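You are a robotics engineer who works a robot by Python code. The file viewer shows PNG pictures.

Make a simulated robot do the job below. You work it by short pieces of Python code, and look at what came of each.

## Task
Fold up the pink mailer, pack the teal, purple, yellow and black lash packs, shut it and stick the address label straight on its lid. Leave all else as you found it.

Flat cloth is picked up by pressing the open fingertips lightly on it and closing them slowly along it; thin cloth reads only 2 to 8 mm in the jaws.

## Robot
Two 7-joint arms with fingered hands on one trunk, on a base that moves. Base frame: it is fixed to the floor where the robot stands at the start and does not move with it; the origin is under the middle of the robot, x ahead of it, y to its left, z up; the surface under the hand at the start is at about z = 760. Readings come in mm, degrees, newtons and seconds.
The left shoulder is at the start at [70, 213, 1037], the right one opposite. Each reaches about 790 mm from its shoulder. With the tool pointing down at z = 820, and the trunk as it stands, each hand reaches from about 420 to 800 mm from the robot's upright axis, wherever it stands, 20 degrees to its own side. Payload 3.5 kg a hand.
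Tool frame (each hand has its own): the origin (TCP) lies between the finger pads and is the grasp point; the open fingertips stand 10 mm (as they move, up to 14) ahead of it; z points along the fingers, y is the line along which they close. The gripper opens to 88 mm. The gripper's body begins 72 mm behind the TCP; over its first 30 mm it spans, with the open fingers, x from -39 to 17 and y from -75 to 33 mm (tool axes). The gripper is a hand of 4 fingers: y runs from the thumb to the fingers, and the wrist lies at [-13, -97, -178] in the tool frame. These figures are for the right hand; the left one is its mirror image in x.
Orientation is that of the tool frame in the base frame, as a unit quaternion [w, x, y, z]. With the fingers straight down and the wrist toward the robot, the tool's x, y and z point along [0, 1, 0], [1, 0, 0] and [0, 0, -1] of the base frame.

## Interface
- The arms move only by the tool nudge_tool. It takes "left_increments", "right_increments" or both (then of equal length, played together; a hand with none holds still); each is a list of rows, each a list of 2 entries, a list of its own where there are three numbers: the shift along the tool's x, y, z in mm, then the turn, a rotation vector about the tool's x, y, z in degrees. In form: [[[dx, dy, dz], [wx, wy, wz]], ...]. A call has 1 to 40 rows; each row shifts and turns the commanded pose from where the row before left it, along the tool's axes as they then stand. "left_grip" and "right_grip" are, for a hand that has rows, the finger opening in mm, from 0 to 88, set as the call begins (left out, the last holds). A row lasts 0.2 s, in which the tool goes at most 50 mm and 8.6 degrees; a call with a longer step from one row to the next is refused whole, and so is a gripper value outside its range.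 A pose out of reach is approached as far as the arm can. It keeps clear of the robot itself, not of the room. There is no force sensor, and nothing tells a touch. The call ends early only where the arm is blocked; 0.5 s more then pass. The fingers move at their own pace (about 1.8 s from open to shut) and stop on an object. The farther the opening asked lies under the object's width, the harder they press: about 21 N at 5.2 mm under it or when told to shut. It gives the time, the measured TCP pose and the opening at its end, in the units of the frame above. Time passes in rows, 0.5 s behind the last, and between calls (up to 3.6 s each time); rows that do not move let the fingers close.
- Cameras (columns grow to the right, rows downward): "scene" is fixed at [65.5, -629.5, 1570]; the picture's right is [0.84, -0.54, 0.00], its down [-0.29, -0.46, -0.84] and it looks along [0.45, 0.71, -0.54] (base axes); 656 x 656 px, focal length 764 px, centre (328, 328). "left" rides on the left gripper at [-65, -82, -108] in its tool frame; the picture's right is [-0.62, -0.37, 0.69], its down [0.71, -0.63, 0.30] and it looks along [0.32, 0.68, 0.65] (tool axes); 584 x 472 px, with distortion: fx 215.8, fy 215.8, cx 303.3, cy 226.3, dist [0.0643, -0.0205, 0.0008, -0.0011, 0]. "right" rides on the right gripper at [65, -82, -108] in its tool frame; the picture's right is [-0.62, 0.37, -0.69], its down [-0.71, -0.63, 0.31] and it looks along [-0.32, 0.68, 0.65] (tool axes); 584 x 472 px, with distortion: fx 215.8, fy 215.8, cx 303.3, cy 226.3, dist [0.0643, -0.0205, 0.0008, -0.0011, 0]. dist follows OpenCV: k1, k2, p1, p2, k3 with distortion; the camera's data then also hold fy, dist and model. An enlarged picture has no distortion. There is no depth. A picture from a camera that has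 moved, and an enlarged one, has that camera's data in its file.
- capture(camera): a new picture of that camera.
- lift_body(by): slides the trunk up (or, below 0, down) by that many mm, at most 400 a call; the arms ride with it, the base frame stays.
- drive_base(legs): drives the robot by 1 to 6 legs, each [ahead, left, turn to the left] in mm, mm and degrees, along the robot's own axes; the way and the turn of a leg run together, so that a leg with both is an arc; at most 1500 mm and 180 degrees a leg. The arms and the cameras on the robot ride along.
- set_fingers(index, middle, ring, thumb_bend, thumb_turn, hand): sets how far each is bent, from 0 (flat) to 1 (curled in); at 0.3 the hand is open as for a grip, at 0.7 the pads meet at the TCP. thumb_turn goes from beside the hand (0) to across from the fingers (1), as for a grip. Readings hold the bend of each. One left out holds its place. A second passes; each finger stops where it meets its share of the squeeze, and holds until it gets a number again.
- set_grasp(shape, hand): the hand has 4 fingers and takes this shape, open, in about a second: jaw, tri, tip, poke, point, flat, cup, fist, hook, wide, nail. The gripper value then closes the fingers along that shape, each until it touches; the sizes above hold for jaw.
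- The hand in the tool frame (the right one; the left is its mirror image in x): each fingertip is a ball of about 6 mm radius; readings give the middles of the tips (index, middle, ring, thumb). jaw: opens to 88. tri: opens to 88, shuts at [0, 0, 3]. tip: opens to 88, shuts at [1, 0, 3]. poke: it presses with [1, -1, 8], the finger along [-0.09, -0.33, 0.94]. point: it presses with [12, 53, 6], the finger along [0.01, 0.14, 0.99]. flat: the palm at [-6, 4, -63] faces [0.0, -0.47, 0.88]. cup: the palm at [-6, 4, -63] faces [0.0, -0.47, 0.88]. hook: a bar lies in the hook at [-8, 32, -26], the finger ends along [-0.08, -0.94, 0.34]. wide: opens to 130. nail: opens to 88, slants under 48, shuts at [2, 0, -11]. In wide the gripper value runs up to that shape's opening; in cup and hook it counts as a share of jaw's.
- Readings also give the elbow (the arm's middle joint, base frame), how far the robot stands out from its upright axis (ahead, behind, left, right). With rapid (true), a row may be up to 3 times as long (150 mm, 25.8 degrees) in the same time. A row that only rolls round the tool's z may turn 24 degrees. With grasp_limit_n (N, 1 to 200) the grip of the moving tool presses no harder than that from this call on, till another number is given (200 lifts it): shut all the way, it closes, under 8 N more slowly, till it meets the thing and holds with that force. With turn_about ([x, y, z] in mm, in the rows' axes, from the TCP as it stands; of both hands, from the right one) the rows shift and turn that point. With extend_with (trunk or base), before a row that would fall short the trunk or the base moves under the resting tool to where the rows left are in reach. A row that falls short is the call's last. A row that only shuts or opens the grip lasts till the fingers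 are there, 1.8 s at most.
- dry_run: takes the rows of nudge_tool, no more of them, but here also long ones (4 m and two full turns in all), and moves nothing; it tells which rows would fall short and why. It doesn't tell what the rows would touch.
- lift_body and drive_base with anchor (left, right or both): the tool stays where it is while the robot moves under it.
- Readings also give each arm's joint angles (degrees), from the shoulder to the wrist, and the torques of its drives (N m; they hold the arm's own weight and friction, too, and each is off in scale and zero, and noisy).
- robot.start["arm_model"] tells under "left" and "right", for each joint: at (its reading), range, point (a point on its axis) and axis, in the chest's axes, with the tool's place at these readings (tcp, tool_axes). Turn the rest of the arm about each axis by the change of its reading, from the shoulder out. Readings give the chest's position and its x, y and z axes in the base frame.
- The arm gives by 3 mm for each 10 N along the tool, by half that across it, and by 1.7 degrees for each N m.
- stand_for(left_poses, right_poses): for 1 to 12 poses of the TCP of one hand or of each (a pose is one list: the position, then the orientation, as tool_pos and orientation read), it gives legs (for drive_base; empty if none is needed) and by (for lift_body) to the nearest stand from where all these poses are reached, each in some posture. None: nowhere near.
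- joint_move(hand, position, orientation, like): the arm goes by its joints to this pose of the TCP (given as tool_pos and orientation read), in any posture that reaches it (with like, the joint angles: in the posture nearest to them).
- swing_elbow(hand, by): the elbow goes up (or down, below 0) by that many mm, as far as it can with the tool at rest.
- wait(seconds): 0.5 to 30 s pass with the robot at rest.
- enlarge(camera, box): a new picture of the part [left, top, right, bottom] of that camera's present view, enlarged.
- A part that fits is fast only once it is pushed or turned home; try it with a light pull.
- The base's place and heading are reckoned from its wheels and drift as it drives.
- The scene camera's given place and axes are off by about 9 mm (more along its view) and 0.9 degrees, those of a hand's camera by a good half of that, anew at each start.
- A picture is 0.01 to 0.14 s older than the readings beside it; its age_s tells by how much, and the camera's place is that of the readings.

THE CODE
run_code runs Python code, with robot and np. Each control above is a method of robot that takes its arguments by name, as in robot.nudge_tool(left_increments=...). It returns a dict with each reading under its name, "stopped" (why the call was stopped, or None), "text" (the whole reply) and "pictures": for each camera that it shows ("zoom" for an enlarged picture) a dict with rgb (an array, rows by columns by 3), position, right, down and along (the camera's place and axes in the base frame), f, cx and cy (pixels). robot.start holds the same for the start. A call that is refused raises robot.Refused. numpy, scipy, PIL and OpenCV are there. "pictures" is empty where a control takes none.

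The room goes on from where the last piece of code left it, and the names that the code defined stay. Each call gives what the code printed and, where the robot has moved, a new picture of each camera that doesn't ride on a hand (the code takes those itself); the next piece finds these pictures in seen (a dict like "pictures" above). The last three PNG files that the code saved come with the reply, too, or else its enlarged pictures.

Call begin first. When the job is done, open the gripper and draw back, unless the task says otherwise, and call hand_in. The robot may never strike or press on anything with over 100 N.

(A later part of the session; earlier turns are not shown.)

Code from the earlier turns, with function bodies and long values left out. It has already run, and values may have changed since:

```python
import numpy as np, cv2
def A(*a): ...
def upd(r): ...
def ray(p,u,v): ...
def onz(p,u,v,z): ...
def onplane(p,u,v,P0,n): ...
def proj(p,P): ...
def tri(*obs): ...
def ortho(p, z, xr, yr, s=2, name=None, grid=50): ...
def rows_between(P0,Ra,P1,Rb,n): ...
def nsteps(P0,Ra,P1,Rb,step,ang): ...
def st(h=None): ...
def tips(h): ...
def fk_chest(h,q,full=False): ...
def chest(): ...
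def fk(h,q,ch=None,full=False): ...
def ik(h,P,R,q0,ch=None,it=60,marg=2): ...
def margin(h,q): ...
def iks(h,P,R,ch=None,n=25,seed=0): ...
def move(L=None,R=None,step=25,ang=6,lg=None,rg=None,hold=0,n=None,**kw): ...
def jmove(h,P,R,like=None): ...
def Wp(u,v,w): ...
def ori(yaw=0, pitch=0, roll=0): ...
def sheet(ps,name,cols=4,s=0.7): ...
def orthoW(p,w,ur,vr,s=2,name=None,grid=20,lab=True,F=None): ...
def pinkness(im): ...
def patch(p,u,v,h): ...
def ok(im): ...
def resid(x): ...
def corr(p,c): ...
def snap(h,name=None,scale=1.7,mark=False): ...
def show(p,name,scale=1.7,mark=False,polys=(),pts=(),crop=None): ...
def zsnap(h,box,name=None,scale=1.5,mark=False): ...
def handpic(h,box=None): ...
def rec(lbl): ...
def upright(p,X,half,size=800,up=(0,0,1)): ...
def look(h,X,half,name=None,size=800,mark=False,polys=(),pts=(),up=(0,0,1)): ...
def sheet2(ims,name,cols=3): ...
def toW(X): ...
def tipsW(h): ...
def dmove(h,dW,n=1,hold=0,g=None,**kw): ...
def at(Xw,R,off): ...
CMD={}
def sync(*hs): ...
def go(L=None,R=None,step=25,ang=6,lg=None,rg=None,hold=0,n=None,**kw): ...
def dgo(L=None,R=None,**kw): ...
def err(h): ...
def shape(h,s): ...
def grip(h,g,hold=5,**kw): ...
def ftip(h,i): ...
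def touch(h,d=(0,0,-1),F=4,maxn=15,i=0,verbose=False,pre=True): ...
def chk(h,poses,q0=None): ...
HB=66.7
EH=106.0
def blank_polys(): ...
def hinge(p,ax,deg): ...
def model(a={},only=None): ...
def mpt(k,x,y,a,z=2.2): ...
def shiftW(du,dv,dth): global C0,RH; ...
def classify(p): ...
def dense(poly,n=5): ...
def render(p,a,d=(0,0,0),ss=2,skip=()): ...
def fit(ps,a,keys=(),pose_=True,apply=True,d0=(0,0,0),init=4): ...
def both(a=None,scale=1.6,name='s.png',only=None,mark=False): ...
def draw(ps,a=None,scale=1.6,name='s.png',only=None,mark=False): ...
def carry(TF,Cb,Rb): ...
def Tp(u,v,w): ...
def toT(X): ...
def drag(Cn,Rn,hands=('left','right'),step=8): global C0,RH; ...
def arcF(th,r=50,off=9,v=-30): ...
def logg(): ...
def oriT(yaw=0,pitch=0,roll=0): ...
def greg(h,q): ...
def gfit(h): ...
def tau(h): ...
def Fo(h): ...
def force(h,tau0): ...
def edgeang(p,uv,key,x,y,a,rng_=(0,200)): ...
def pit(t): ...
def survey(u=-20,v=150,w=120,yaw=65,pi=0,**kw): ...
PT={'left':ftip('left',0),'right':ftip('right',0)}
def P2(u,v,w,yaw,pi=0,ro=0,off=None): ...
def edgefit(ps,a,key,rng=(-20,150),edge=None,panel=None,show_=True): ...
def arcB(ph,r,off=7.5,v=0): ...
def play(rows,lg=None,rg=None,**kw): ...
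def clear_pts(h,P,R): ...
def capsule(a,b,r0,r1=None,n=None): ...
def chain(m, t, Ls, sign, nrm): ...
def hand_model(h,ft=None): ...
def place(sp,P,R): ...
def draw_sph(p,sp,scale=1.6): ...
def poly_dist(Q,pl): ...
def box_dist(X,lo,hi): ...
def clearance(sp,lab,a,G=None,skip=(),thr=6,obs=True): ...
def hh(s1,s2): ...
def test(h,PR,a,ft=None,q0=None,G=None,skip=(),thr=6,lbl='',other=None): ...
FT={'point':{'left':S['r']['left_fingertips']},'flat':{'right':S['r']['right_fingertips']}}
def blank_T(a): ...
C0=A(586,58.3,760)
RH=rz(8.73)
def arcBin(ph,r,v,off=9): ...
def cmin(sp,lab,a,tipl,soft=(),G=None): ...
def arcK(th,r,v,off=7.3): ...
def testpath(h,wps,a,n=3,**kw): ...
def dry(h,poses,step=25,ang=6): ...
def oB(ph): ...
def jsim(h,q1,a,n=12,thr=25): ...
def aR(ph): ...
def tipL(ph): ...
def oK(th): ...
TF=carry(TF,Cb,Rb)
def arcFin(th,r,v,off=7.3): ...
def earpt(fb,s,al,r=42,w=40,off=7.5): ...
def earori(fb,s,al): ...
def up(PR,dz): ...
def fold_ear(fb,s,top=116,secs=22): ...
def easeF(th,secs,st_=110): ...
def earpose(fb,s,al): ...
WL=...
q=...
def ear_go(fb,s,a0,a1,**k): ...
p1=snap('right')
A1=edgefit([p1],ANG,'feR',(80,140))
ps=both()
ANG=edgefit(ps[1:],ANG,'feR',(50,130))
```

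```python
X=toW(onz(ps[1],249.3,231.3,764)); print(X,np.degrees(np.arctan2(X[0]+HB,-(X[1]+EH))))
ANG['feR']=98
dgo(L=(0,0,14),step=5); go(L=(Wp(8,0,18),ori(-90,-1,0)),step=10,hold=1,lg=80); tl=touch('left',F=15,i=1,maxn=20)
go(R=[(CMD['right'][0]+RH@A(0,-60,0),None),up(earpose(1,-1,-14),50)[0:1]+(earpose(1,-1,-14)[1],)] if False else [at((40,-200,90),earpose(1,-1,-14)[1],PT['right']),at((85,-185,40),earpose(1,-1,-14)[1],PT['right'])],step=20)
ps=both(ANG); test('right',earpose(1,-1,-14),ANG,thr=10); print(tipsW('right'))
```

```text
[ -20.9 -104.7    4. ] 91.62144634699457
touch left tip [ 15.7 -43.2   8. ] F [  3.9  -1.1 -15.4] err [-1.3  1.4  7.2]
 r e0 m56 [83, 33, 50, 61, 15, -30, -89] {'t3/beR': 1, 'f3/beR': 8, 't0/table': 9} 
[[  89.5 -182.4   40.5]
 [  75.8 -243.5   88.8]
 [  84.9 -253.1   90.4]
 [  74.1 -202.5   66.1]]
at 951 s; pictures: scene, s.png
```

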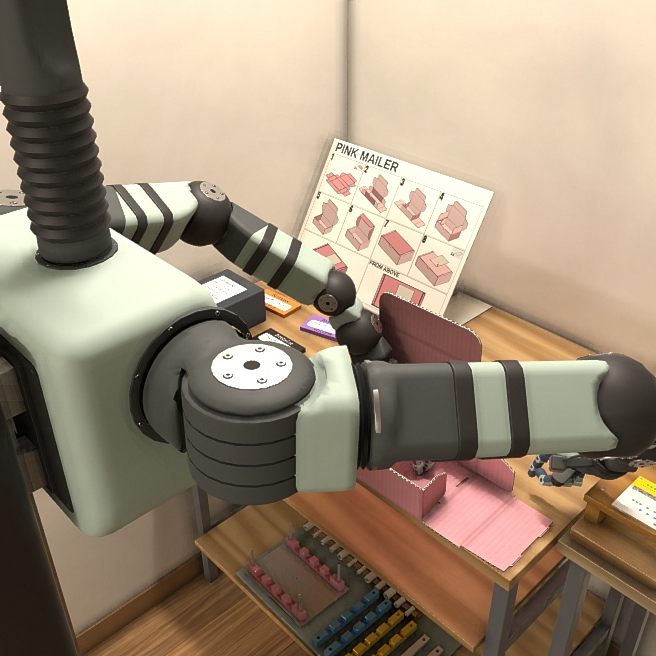

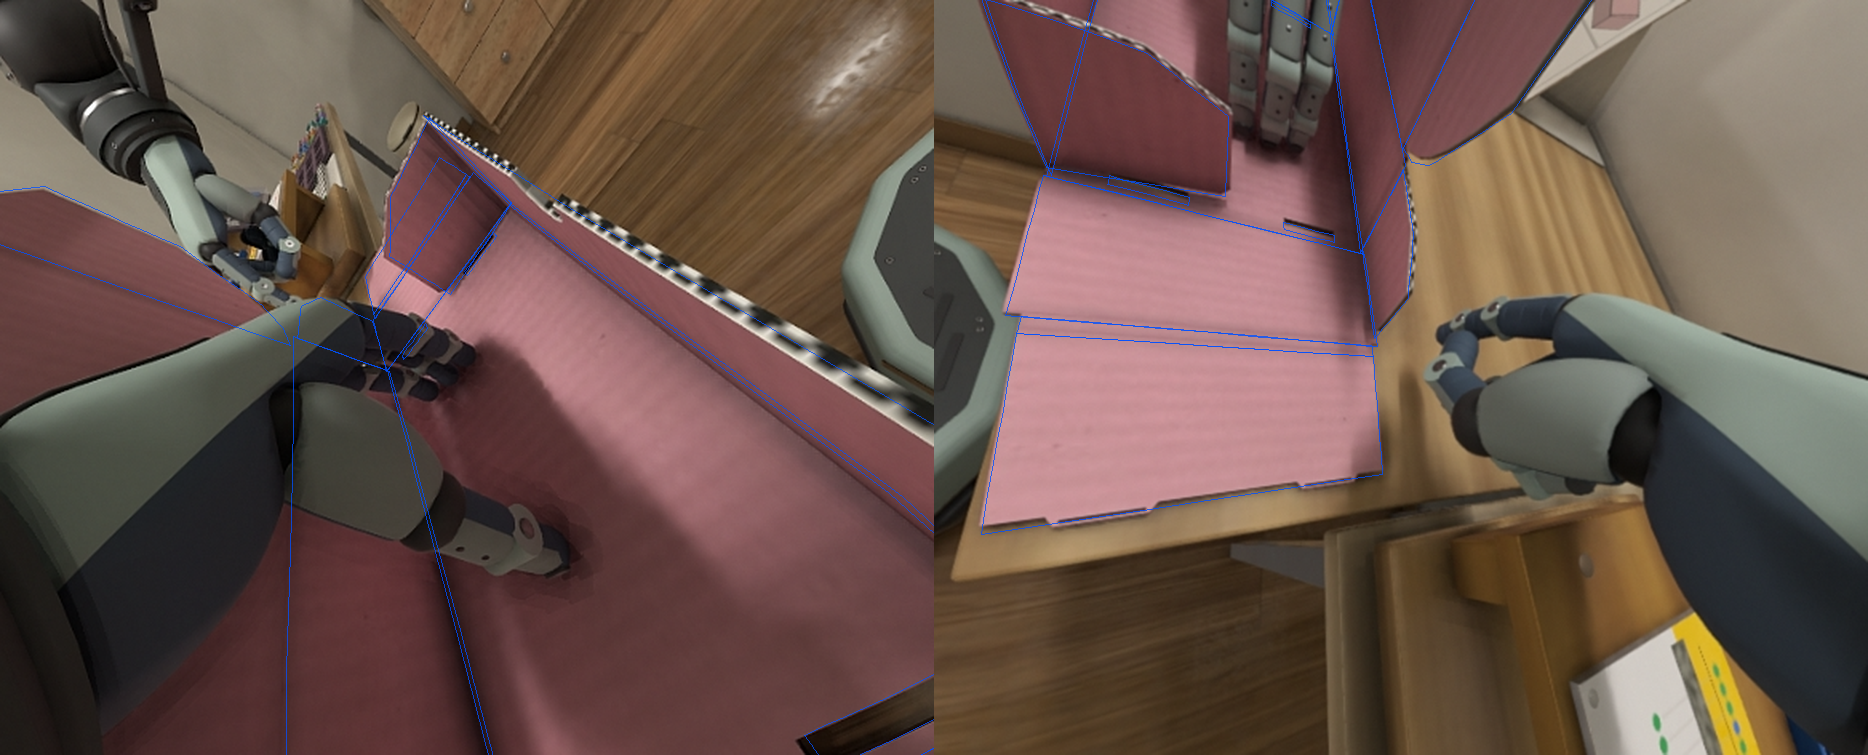

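```python
go(R=[at((84,-170,16),earpose(1,-1,-14)[1],PT['right']),earpose(1,-1,-8)],step=8)
ear_go(1,-1,-8,45,hold=3); print(tipsW('right')[0],Fo('right'),Fo('left'))
ps=both({**ANG,'beR':45,'back':91})
```

```text
[  36.8 -144.8   15. ] [-1.   0.2 -0.1] [  4.1  -2.1 -15.8]
at 956 s; pictures: scene, s.png
```

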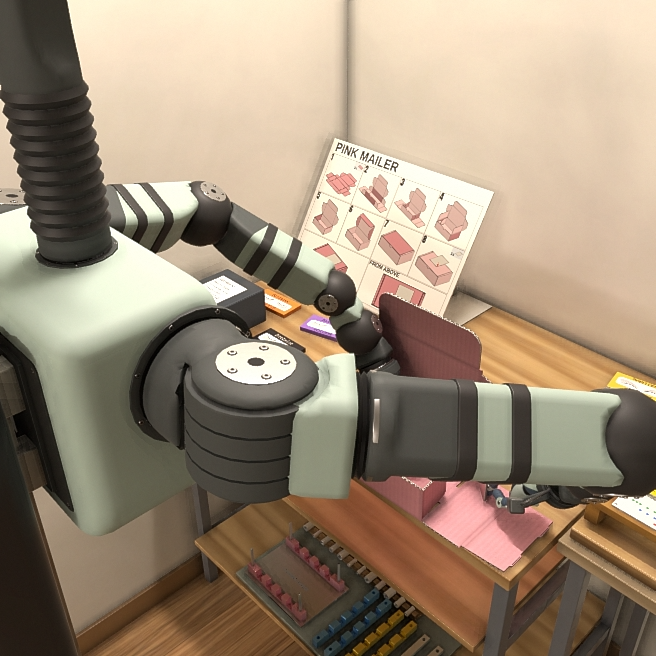

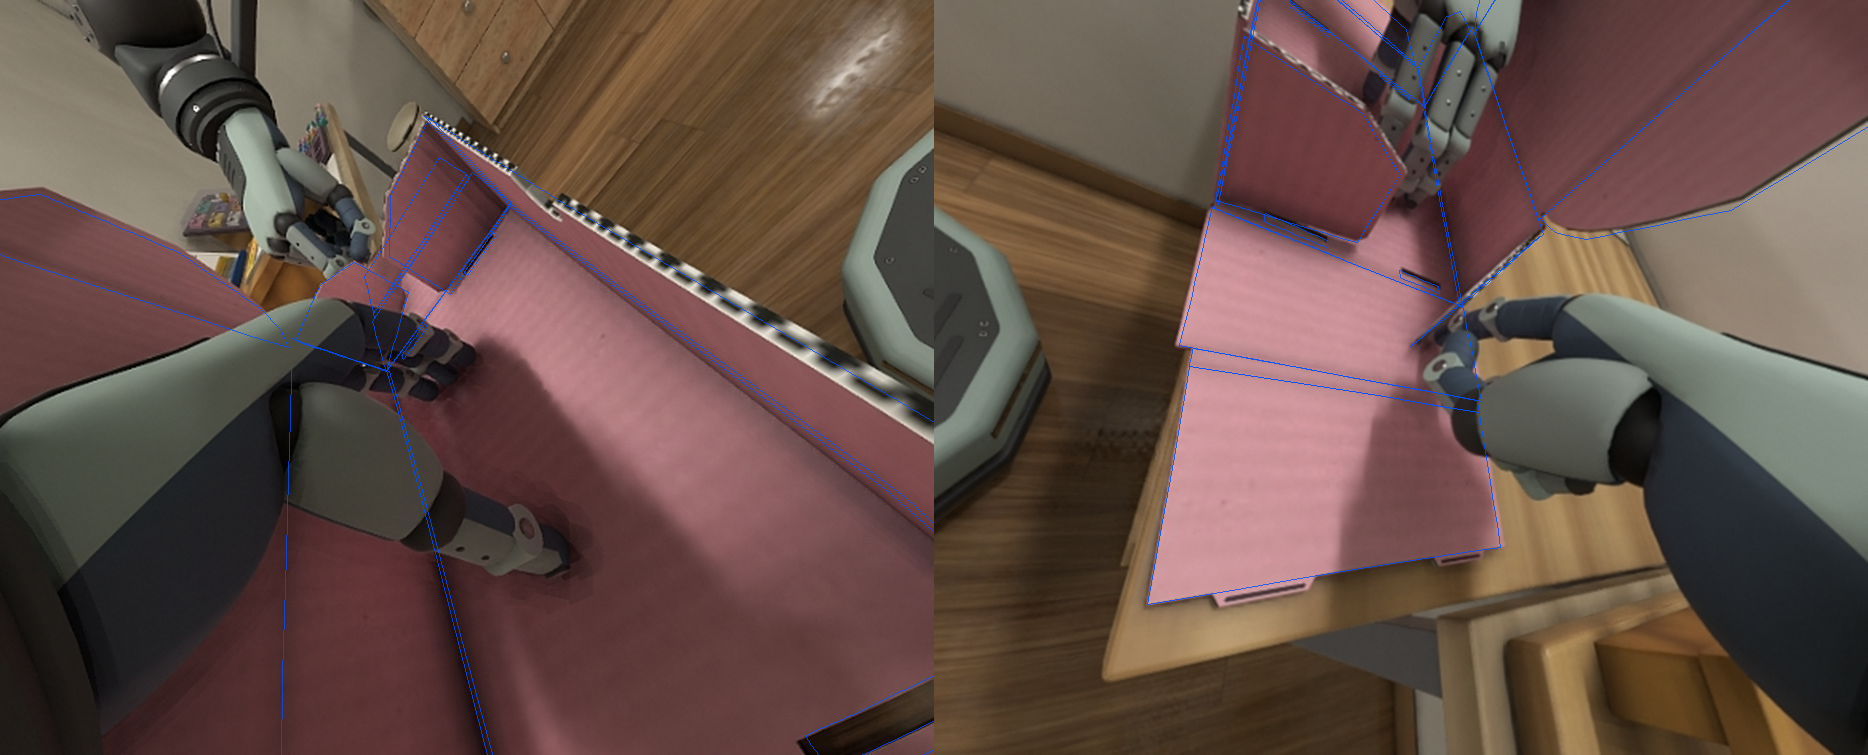

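```python
ear_go(1,-1,45,90); ear_go(1,-1,90,114); print(tipsW('right')[0],Fo('right'),Fo('left'))
upd(robot.wait(seconds=25))
ear_go(1,-1,114,75); go(R=[at((5,-135,40),ori(70,8,0),PT['right']),at((-15,-130,100),ori(70,0,0),PT['right'])],hold=1)
ps=both({**ANG,'beR':94,'back':91})
```

```text
[ 16.4 -88.   17.7] [0.  1.1 0.1] [  3.5  -1.8 -15.3]
at 989 s; pictures: scene, s.png
```

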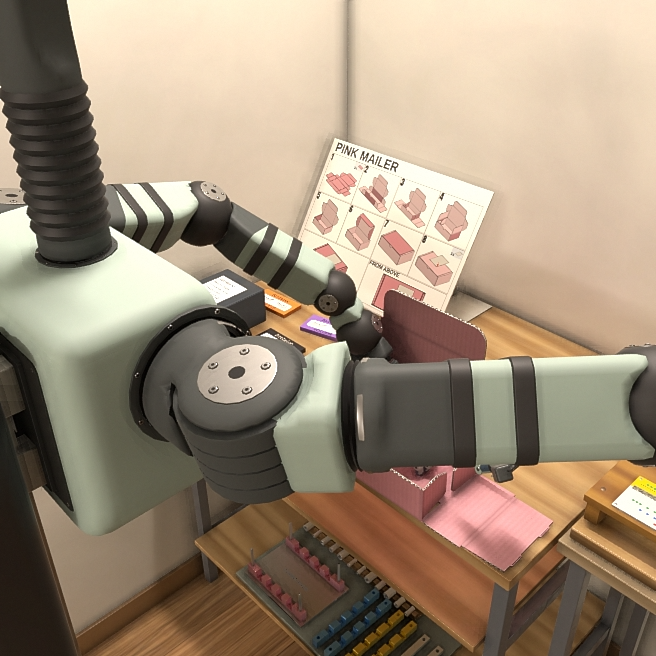

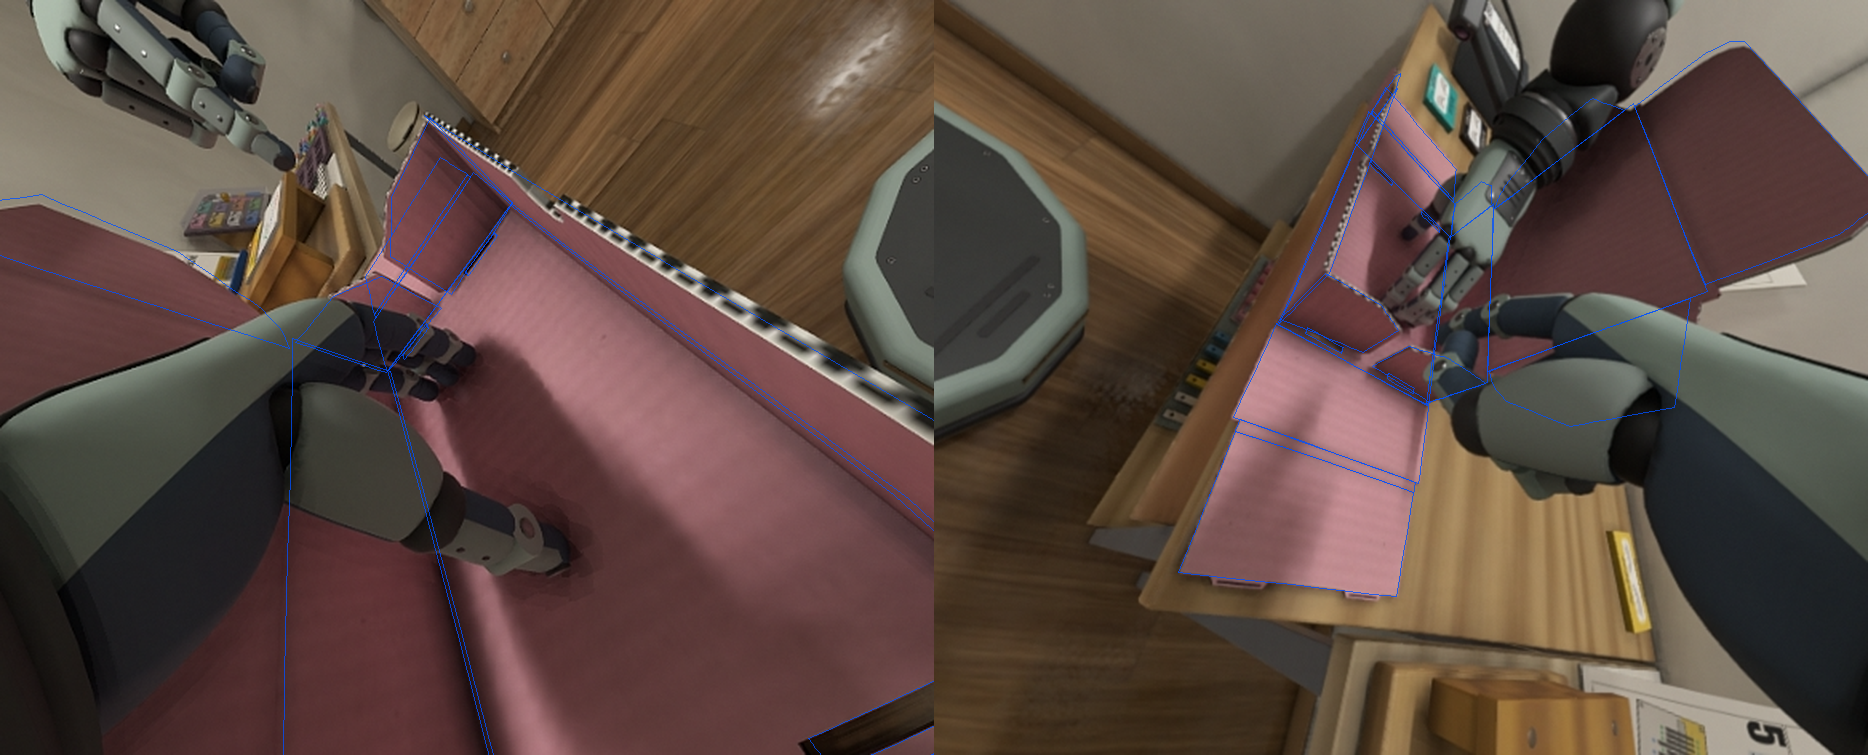

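```python
ANG.update(beR=94,back=89)
dgo(L=(0,0,20),step=6); go(L=[(Wp(-15,10,95),None),(Wp(-35,160,125),ori(-60,0,0))])
shape('left','point'); shape('right','jaw'); upd(robot.wait(seconds=0.8)); PT['left']=ftip('left',0)
survey(u=-35,v=160,w=125,yaw=60)
ps=both(); ANG=fit(ps,ANG,keys=['back']); ANG=edgefit(ps,ANG,'front',(60,140))
go(R=[(Wp(-35,-10,110),ori(85,-1,0)),(Wp(-40,0,40),ori(90,-1,0)),(Wp(-49,0,17),ori(90,-1,0))],hold=1,rg=80); tr=touch('right',F=15,i=1,maxn=20); print(tipsW('right'))
wl=[up(earpose(-1,1,-14),75),earpose(-1,1,-14)]; dry('left',wl+[earpose(-1,1,t) for t in (30,60,90,114)])
go(L=wl,step=20)
ear_go(-1,1,-14,45,hold=3); print(tipsW('left')[0],Fo('left'),Fo('right'))
ps=both({**ANG,'feL':45})
```

```text
fit 16579 -> 15934 d [1.4 0.6 0. ] {'back': 90}
C0 [607.9  50.8 760. ] heading 12.39
front 87.0 each [87.5 87. ] [16.5 15. ]
touch right tip [-39.6  46.   10.2] F [  1.1   2.6 -15.4] err [1.  1.3 6.8]
[[-52.7  47.6   9.8]
 [-39.6  46.   10.2]
 [-24.5  46.6  13.1]
 [-48.2 -45.5   9.5]]
every row is in reach
[-35.4 149.9  14.9] [ 1.1 -1.5 -0.8] [  1.9   5.3 -18.5]
at 1014 s; pictures: scene, s.png
```

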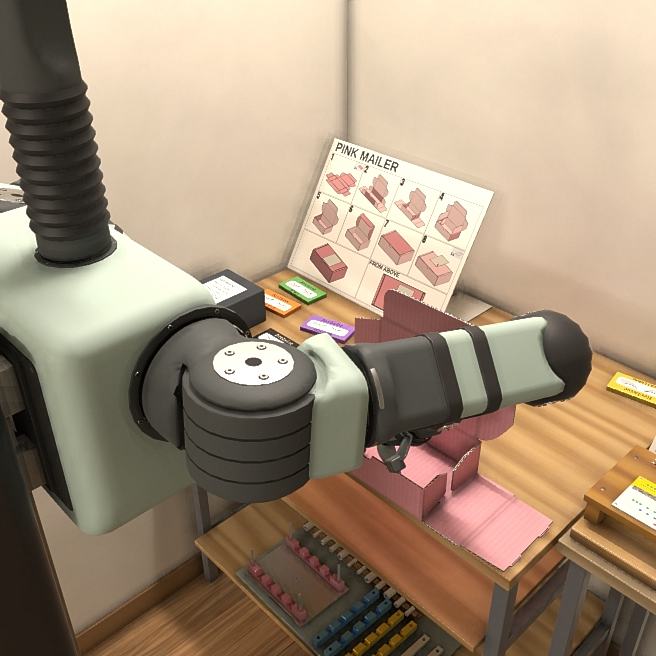

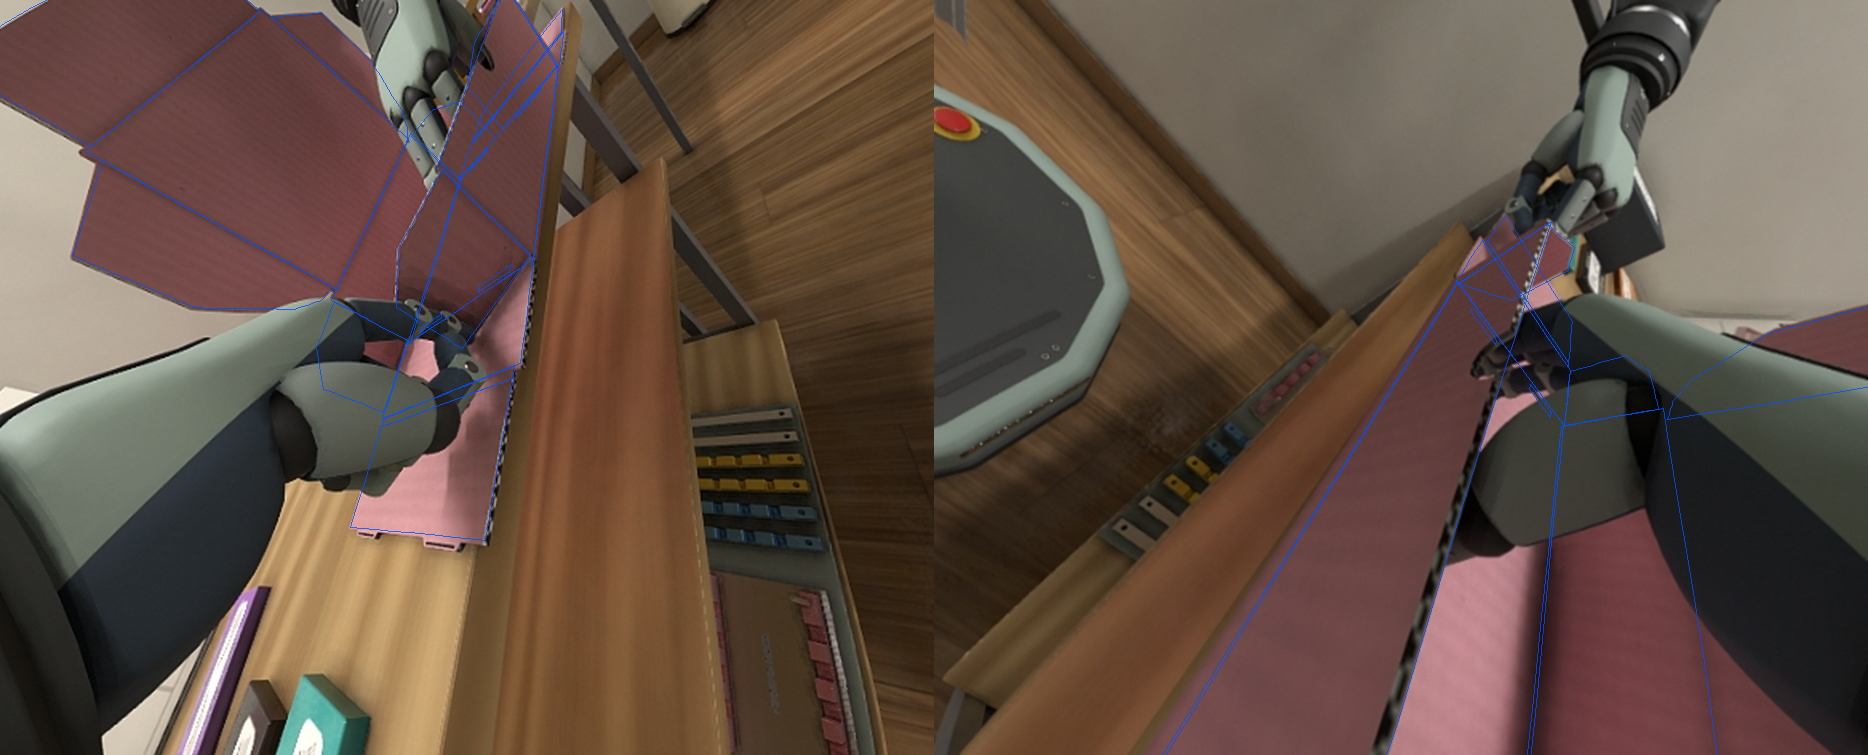

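```python
ear_go(-1,1,45,90); ear_go(-1,1,90,115); print(tipsW('left')[0],Fo('left'),Fo('right'))
upd(robot.wait(seconds=25))
ear_go(-1,1,115,70); go(L=up(earpose(-1,1,70),80),hold=1); ANG['feL']=95
dgo(R=(0,0,14),step=5); go(R=(Wp(6,0,18),ori(90,-1,0)),step=10,hold=1,rg=80); tr=touch('right',F=14,i=1,maxn=20)
Rl=earpose(1,1,-14)[1]
wl=[at((40,200,90),Rl,PT['left']),at((85,187,40),Rl,PT['left']),at((84,172,16),Rl,PT['left']),earpose(1,1,-8)]
testpath('left',wl,ANG,n=1,thr=6)
go(L=wl[:2],step=20); go(L=wl[2:],step=8)
ear_go(1,1,-8,45,hold=3); print(tipsW('left')[0],Fo('left'),Fo('right'))
ps=both({**ANG,'beL':45})
```

```text
[-20.1  93.1  15.4] [-0.3 -1.3 -1.2] [  1.6   4.1 -16.8]
touch right tip [15.6 47.9  9.5] F [  1.4   3.  -16.1] err [1.1 1.6 7.1]
1.0 l e0 m54 [93, 54, 58, 89, 30, -18, -93] {} 
2.0 l e0 m60 [84, 42, 58, 70, 24, -24, -93] {} 
3.0 l e0 m62 [80, 39, 59, 67, 22, -23, -93] {} 
4.0 l e0 m61 [80, 38, 59, 69, 22, -21, -92] {'t3/beL': 2, 't0/beL': 6} 
[ 32.6 149.9  15.3] [-0.7 -1.5 -1.8] [  1.7   3.2 -15.6]
at 1066 s; pictures: scene, s.png
```

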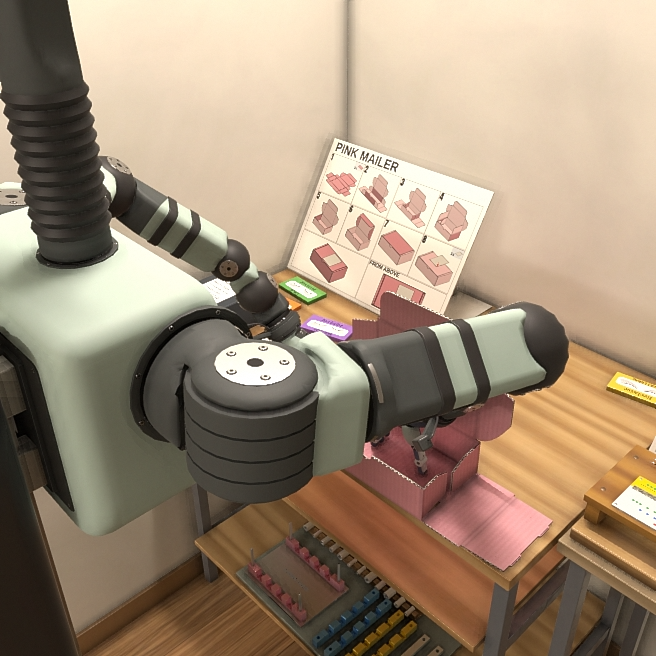

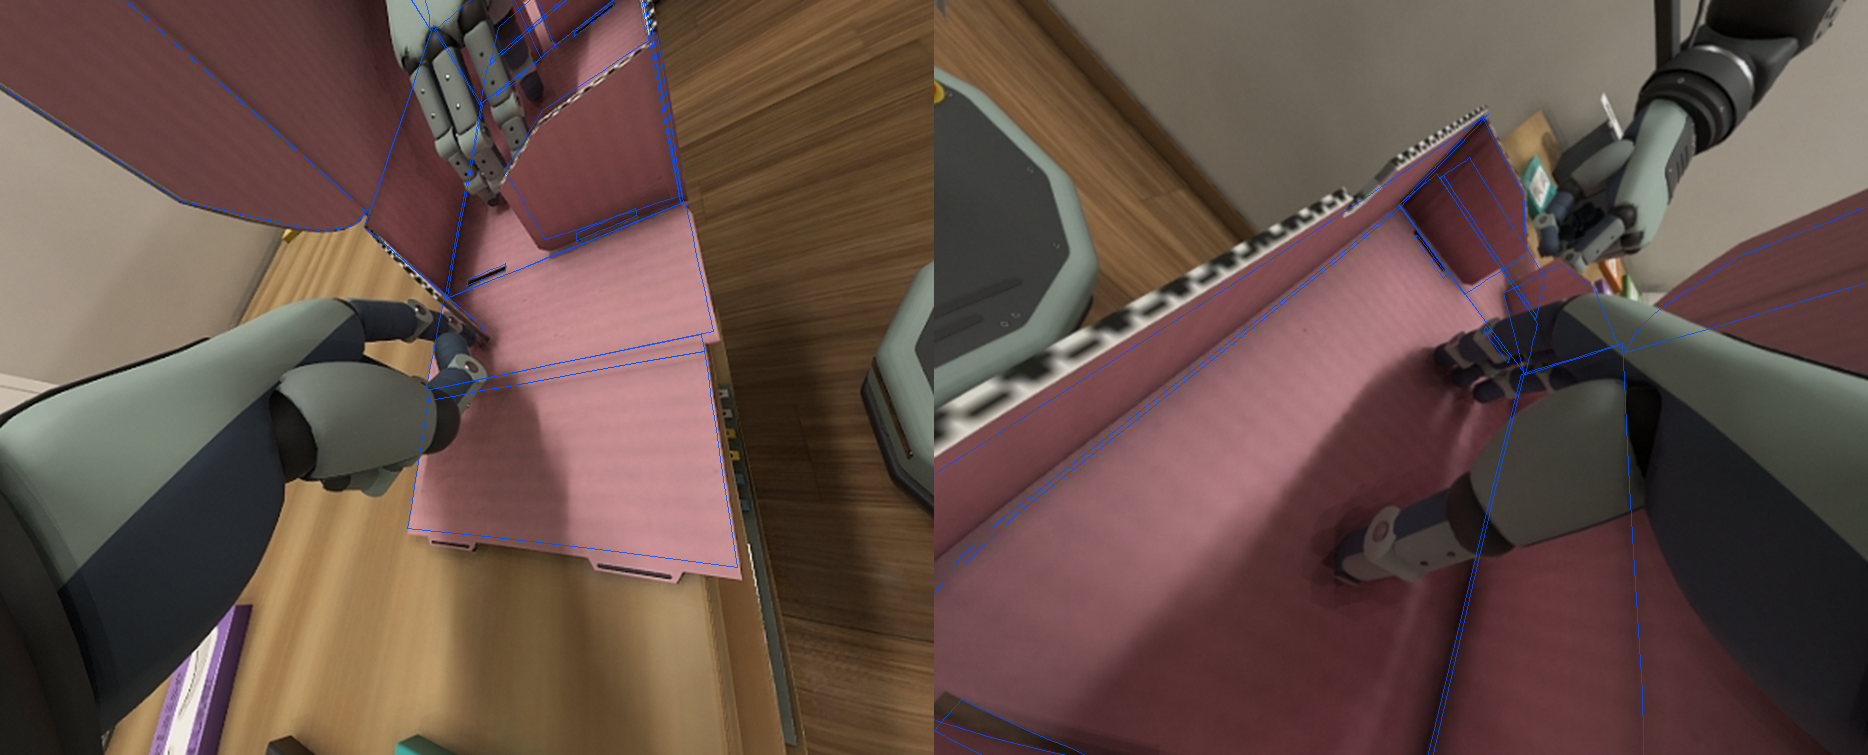

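```python
ear_go(1,1,45,90); ear_go(1,1,90,117); print(tipsW('left')[0],Fo('left'),Fo('right'))
upd(robot.wait(seconds=25))
ear_go(1,1,117,75); go(L=[at((5,137,40),ori(-70,8,0),PT['left']),at((-15,130,100),ori(-70,0,0),PT['left'])],hold=1)
dgo(R=(0,0,20),step=6); go(R=[(Wp(-15,-10,95),None),(Wp(-35,-160,125),ori(60,0,0))])
shape('right','point'); survey(u=-35,v=140,w=135,yaw=60,pi=-8); PT['right']=ftip('right',0)
ANG.update(beL=93,feL=92)
ps=both(); ANG=fit(ps,ANG,keys=['back']); ANG=edgefit(ps,ANG,'front',(60,140))
for k in ('feL','feR','beL','beR'): ANG=edgefit(ps,ANG,k,(75,115))
draw(ps,ANG)
```

```text
[14.5 92.9 15.4] [ 1.3 -3.2 -2.7] [  1.4   2.9 -14.9]
fit 18088 -> 17378 d [-0.6  0.1  0. ] {'back': 91}
C0 [607.3  50.8 760. ] heading 12.42
front 88.5 each [88.5 88. ] [17.2 16.9]
feL 92.5 each [92.5 80. ] [9.4 3.8]
feR 99.0 each [90.5 99. ] [ 4.4 10. ]
beL 92.5 each [92.5 86.5] [10.5  5.7]
beR 94.0 each [89.  94.5] [ 7.4 11.8]
at 1107 s; pictures: scene, s.png
```

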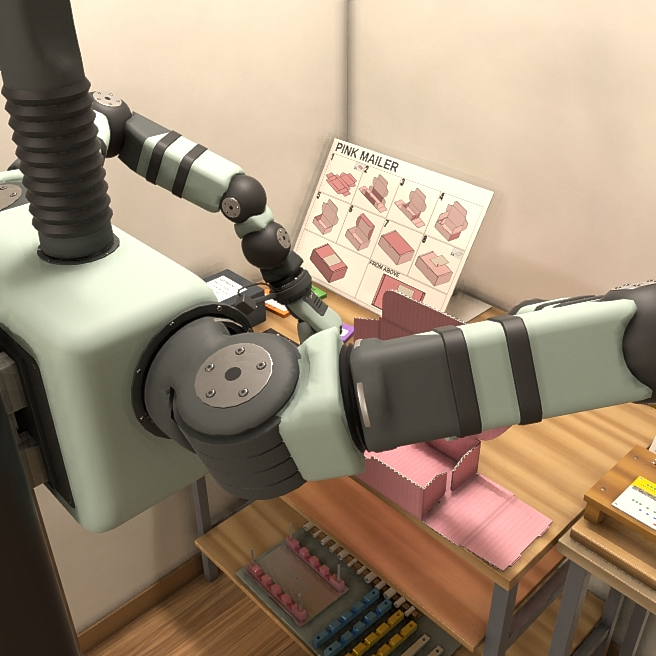

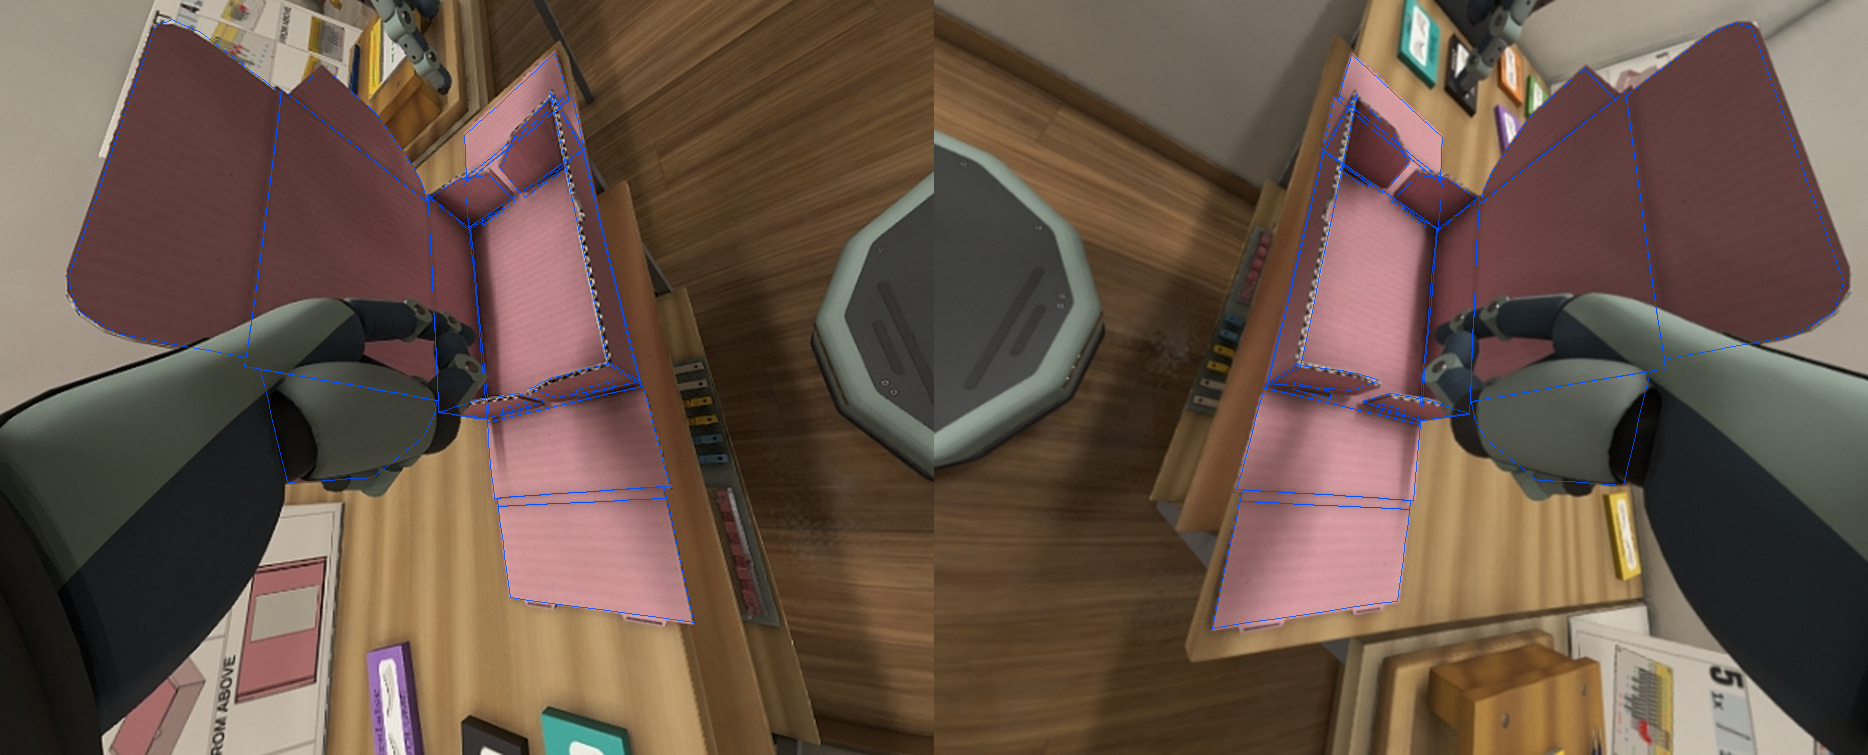

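```python
PT={'left':ftip('left',0),'right':ftip('right',0)}
def P2(u,v,w,yaw,pi=0,ro=0,off=None):
    off=off or PT
    return dict(L=at((u,v,w),ori(-yaw,pi,-ro),off['left']),R=at((u,-v,w),ori(yaw,pi,ro),off['right']))
k=P2(-57,55,38,80,-8,12); q,WL=test('left',k['L'],ANG,thr=8); test('right',k['R'],ANG,thr=8,other=WL)
go(**P2(-40,55,100,75,-8,8)); go(**P2(-45,55,38,80,-8,12),hold=1)
go(**P2(-58,55,38,80,-8,12),step=4)
drag(Tp(-109,-3,0),TF[1],step=5); print(Fo('left'),Fo('right'))
dgo(L=(10,0,0),R=(10,0,0)); dgo(L=(0,0,65),R=(0,0,65))
survey(u=-35,v=140,w=135,yaw=60,pi=-8)
ps=both(); ANG=fit(ps,ANG,keys=['back']); ANG=edgefit(ps,ANG,'front',(60,140)); draw(ps,ANG); print(toT(C0))
```

```text
l e0 m52 [88, 33, 56, 92, 30, -16, -102] {'t3/front': -7, 'f3/front': -5, 'f1/feL': 1, 't3/feL': 3, 'f3/feL': 3, 'f2/feL': 3, 't0/front': 4, 'f0/front': 7} 
 r e0 m53 [93, 30, 45, 90, 22, -22, -101] {'t3/front': -7, 'f3/front': -5, 'f1/feR': -2, 'f2/feR': 0, 't3/feR': 2, 'f3/feR': 2, 't0/front': 4, 'f0/front': 7} hh 95
[-0.3 -1.2 -1.8] [-0.6  0.5 -1.4]
fit 22528 -> 17449 d [ 6.1 -0.3  0.5] {'back': 90}
C0 [587.7  47.1 760. ] heading 11.06
front 84.5 each [84.5 84. ] [17.9 16.8]
[-102.9   -3.3    0. ]
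at 1117 s; pictures: scene, s.png
```

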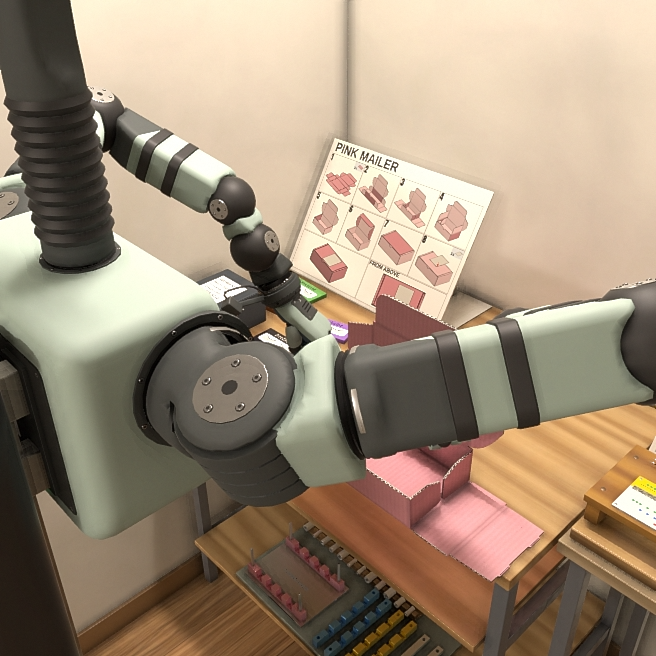

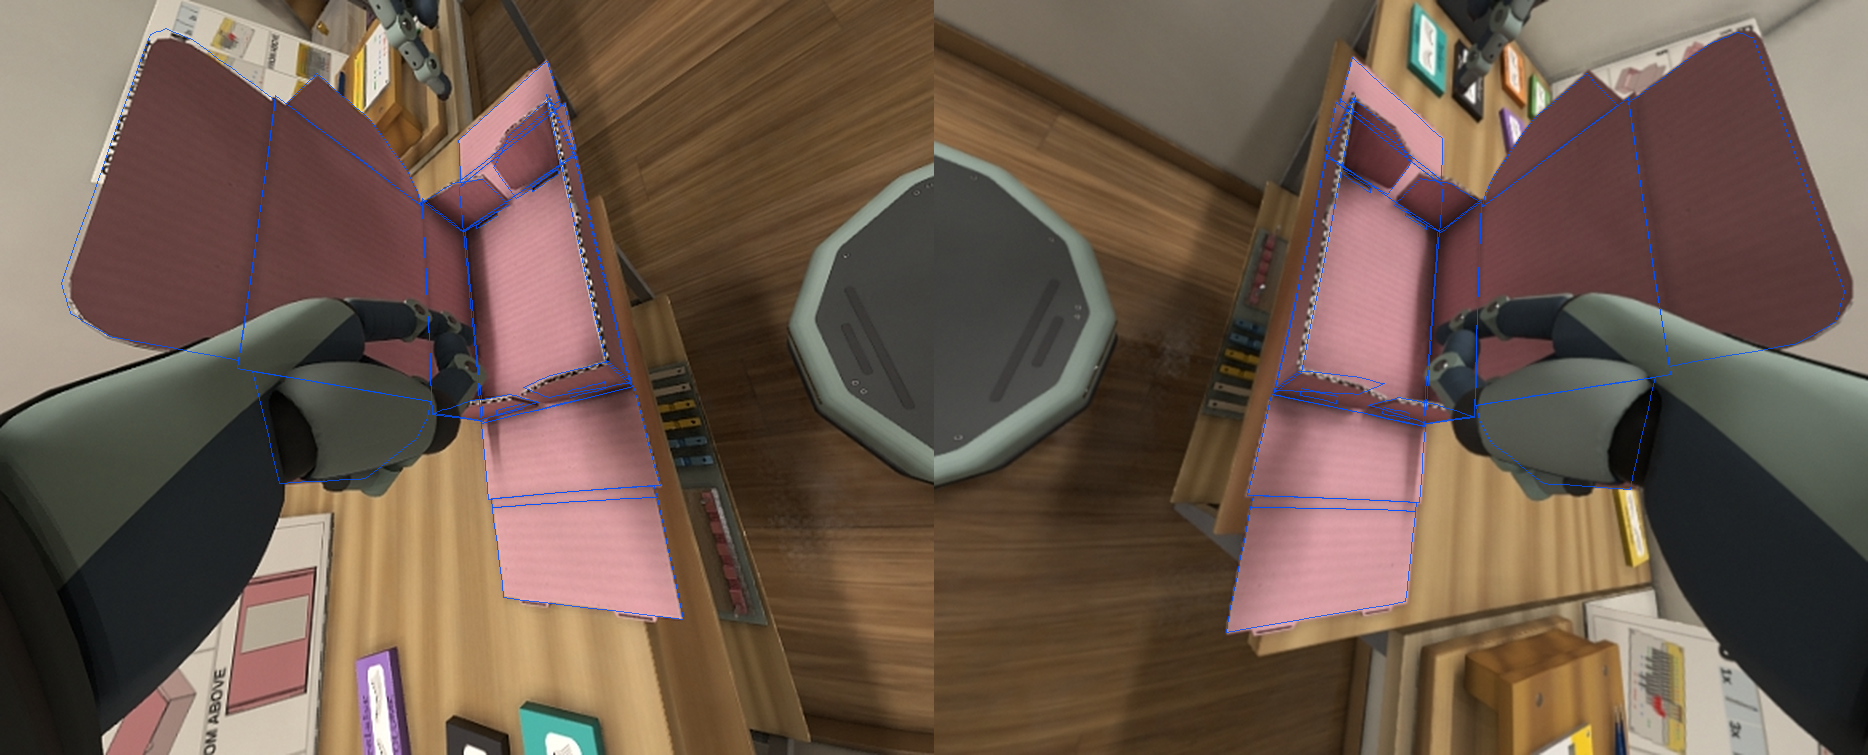

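```python
import inspect
st()
print(C0, ANG)
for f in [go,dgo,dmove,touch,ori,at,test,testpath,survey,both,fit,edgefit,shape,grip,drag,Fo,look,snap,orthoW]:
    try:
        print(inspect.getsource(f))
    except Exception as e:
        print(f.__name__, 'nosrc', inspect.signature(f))
```

```text
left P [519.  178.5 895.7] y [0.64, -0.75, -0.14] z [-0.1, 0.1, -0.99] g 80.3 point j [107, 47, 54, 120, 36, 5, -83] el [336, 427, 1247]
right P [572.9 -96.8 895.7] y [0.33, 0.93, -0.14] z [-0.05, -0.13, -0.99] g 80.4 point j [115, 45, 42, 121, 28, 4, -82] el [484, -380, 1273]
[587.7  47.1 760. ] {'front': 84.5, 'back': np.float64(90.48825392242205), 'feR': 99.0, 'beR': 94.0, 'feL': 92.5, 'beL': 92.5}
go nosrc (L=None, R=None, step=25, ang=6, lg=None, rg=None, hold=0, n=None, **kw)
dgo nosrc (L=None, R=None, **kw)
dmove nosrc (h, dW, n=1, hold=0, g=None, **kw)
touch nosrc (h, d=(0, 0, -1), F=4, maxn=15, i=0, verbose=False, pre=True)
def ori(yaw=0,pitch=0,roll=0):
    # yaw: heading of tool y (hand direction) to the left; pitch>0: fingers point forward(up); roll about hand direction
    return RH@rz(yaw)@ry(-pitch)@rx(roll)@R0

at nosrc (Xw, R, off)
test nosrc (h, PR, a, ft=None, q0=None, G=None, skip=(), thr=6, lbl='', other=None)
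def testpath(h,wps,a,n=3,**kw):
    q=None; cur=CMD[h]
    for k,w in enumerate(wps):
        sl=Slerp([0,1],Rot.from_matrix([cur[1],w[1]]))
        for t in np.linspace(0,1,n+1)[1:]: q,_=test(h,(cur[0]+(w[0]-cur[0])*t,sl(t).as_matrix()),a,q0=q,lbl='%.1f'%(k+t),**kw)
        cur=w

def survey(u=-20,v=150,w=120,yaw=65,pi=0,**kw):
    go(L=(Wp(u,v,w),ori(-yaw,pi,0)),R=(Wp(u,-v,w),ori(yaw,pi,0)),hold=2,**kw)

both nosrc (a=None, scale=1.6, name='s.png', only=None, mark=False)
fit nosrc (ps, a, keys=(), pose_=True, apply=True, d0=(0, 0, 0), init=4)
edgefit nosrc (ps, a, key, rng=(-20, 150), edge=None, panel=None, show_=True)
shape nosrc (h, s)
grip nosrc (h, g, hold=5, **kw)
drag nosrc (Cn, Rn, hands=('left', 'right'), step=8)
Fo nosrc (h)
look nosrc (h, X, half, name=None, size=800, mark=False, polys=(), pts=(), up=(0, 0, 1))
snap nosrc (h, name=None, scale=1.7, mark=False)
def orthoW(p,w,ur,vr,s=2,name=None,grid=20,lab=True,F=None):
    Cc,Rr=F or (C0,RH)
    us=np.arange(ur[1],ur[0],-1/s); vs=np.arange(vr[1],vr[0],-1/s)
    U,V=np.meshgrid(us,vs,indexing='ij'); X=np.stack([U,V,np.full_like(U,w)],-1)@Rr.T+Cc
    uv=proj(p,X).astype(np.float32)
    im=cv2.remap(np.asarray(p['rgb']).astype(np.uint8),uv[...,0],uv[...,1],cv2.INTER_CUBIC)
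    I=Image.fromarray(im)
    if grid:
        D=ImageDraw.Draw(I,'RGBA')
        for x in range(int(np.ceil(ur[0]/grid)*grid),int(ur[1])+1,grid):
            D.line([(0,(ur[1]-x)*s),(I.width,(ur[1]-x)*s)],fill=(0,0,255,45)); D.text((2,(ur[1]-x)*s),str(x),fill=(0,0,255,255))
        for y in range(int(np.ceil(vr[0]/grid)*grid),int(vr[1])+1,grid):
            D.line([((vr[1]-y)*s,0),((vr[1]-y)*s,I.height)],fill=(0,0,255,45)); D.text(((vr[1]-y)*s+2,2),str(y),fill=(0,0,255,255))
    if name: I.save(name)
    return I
at 1117 s; pictures: none, as the robot has not moved
```

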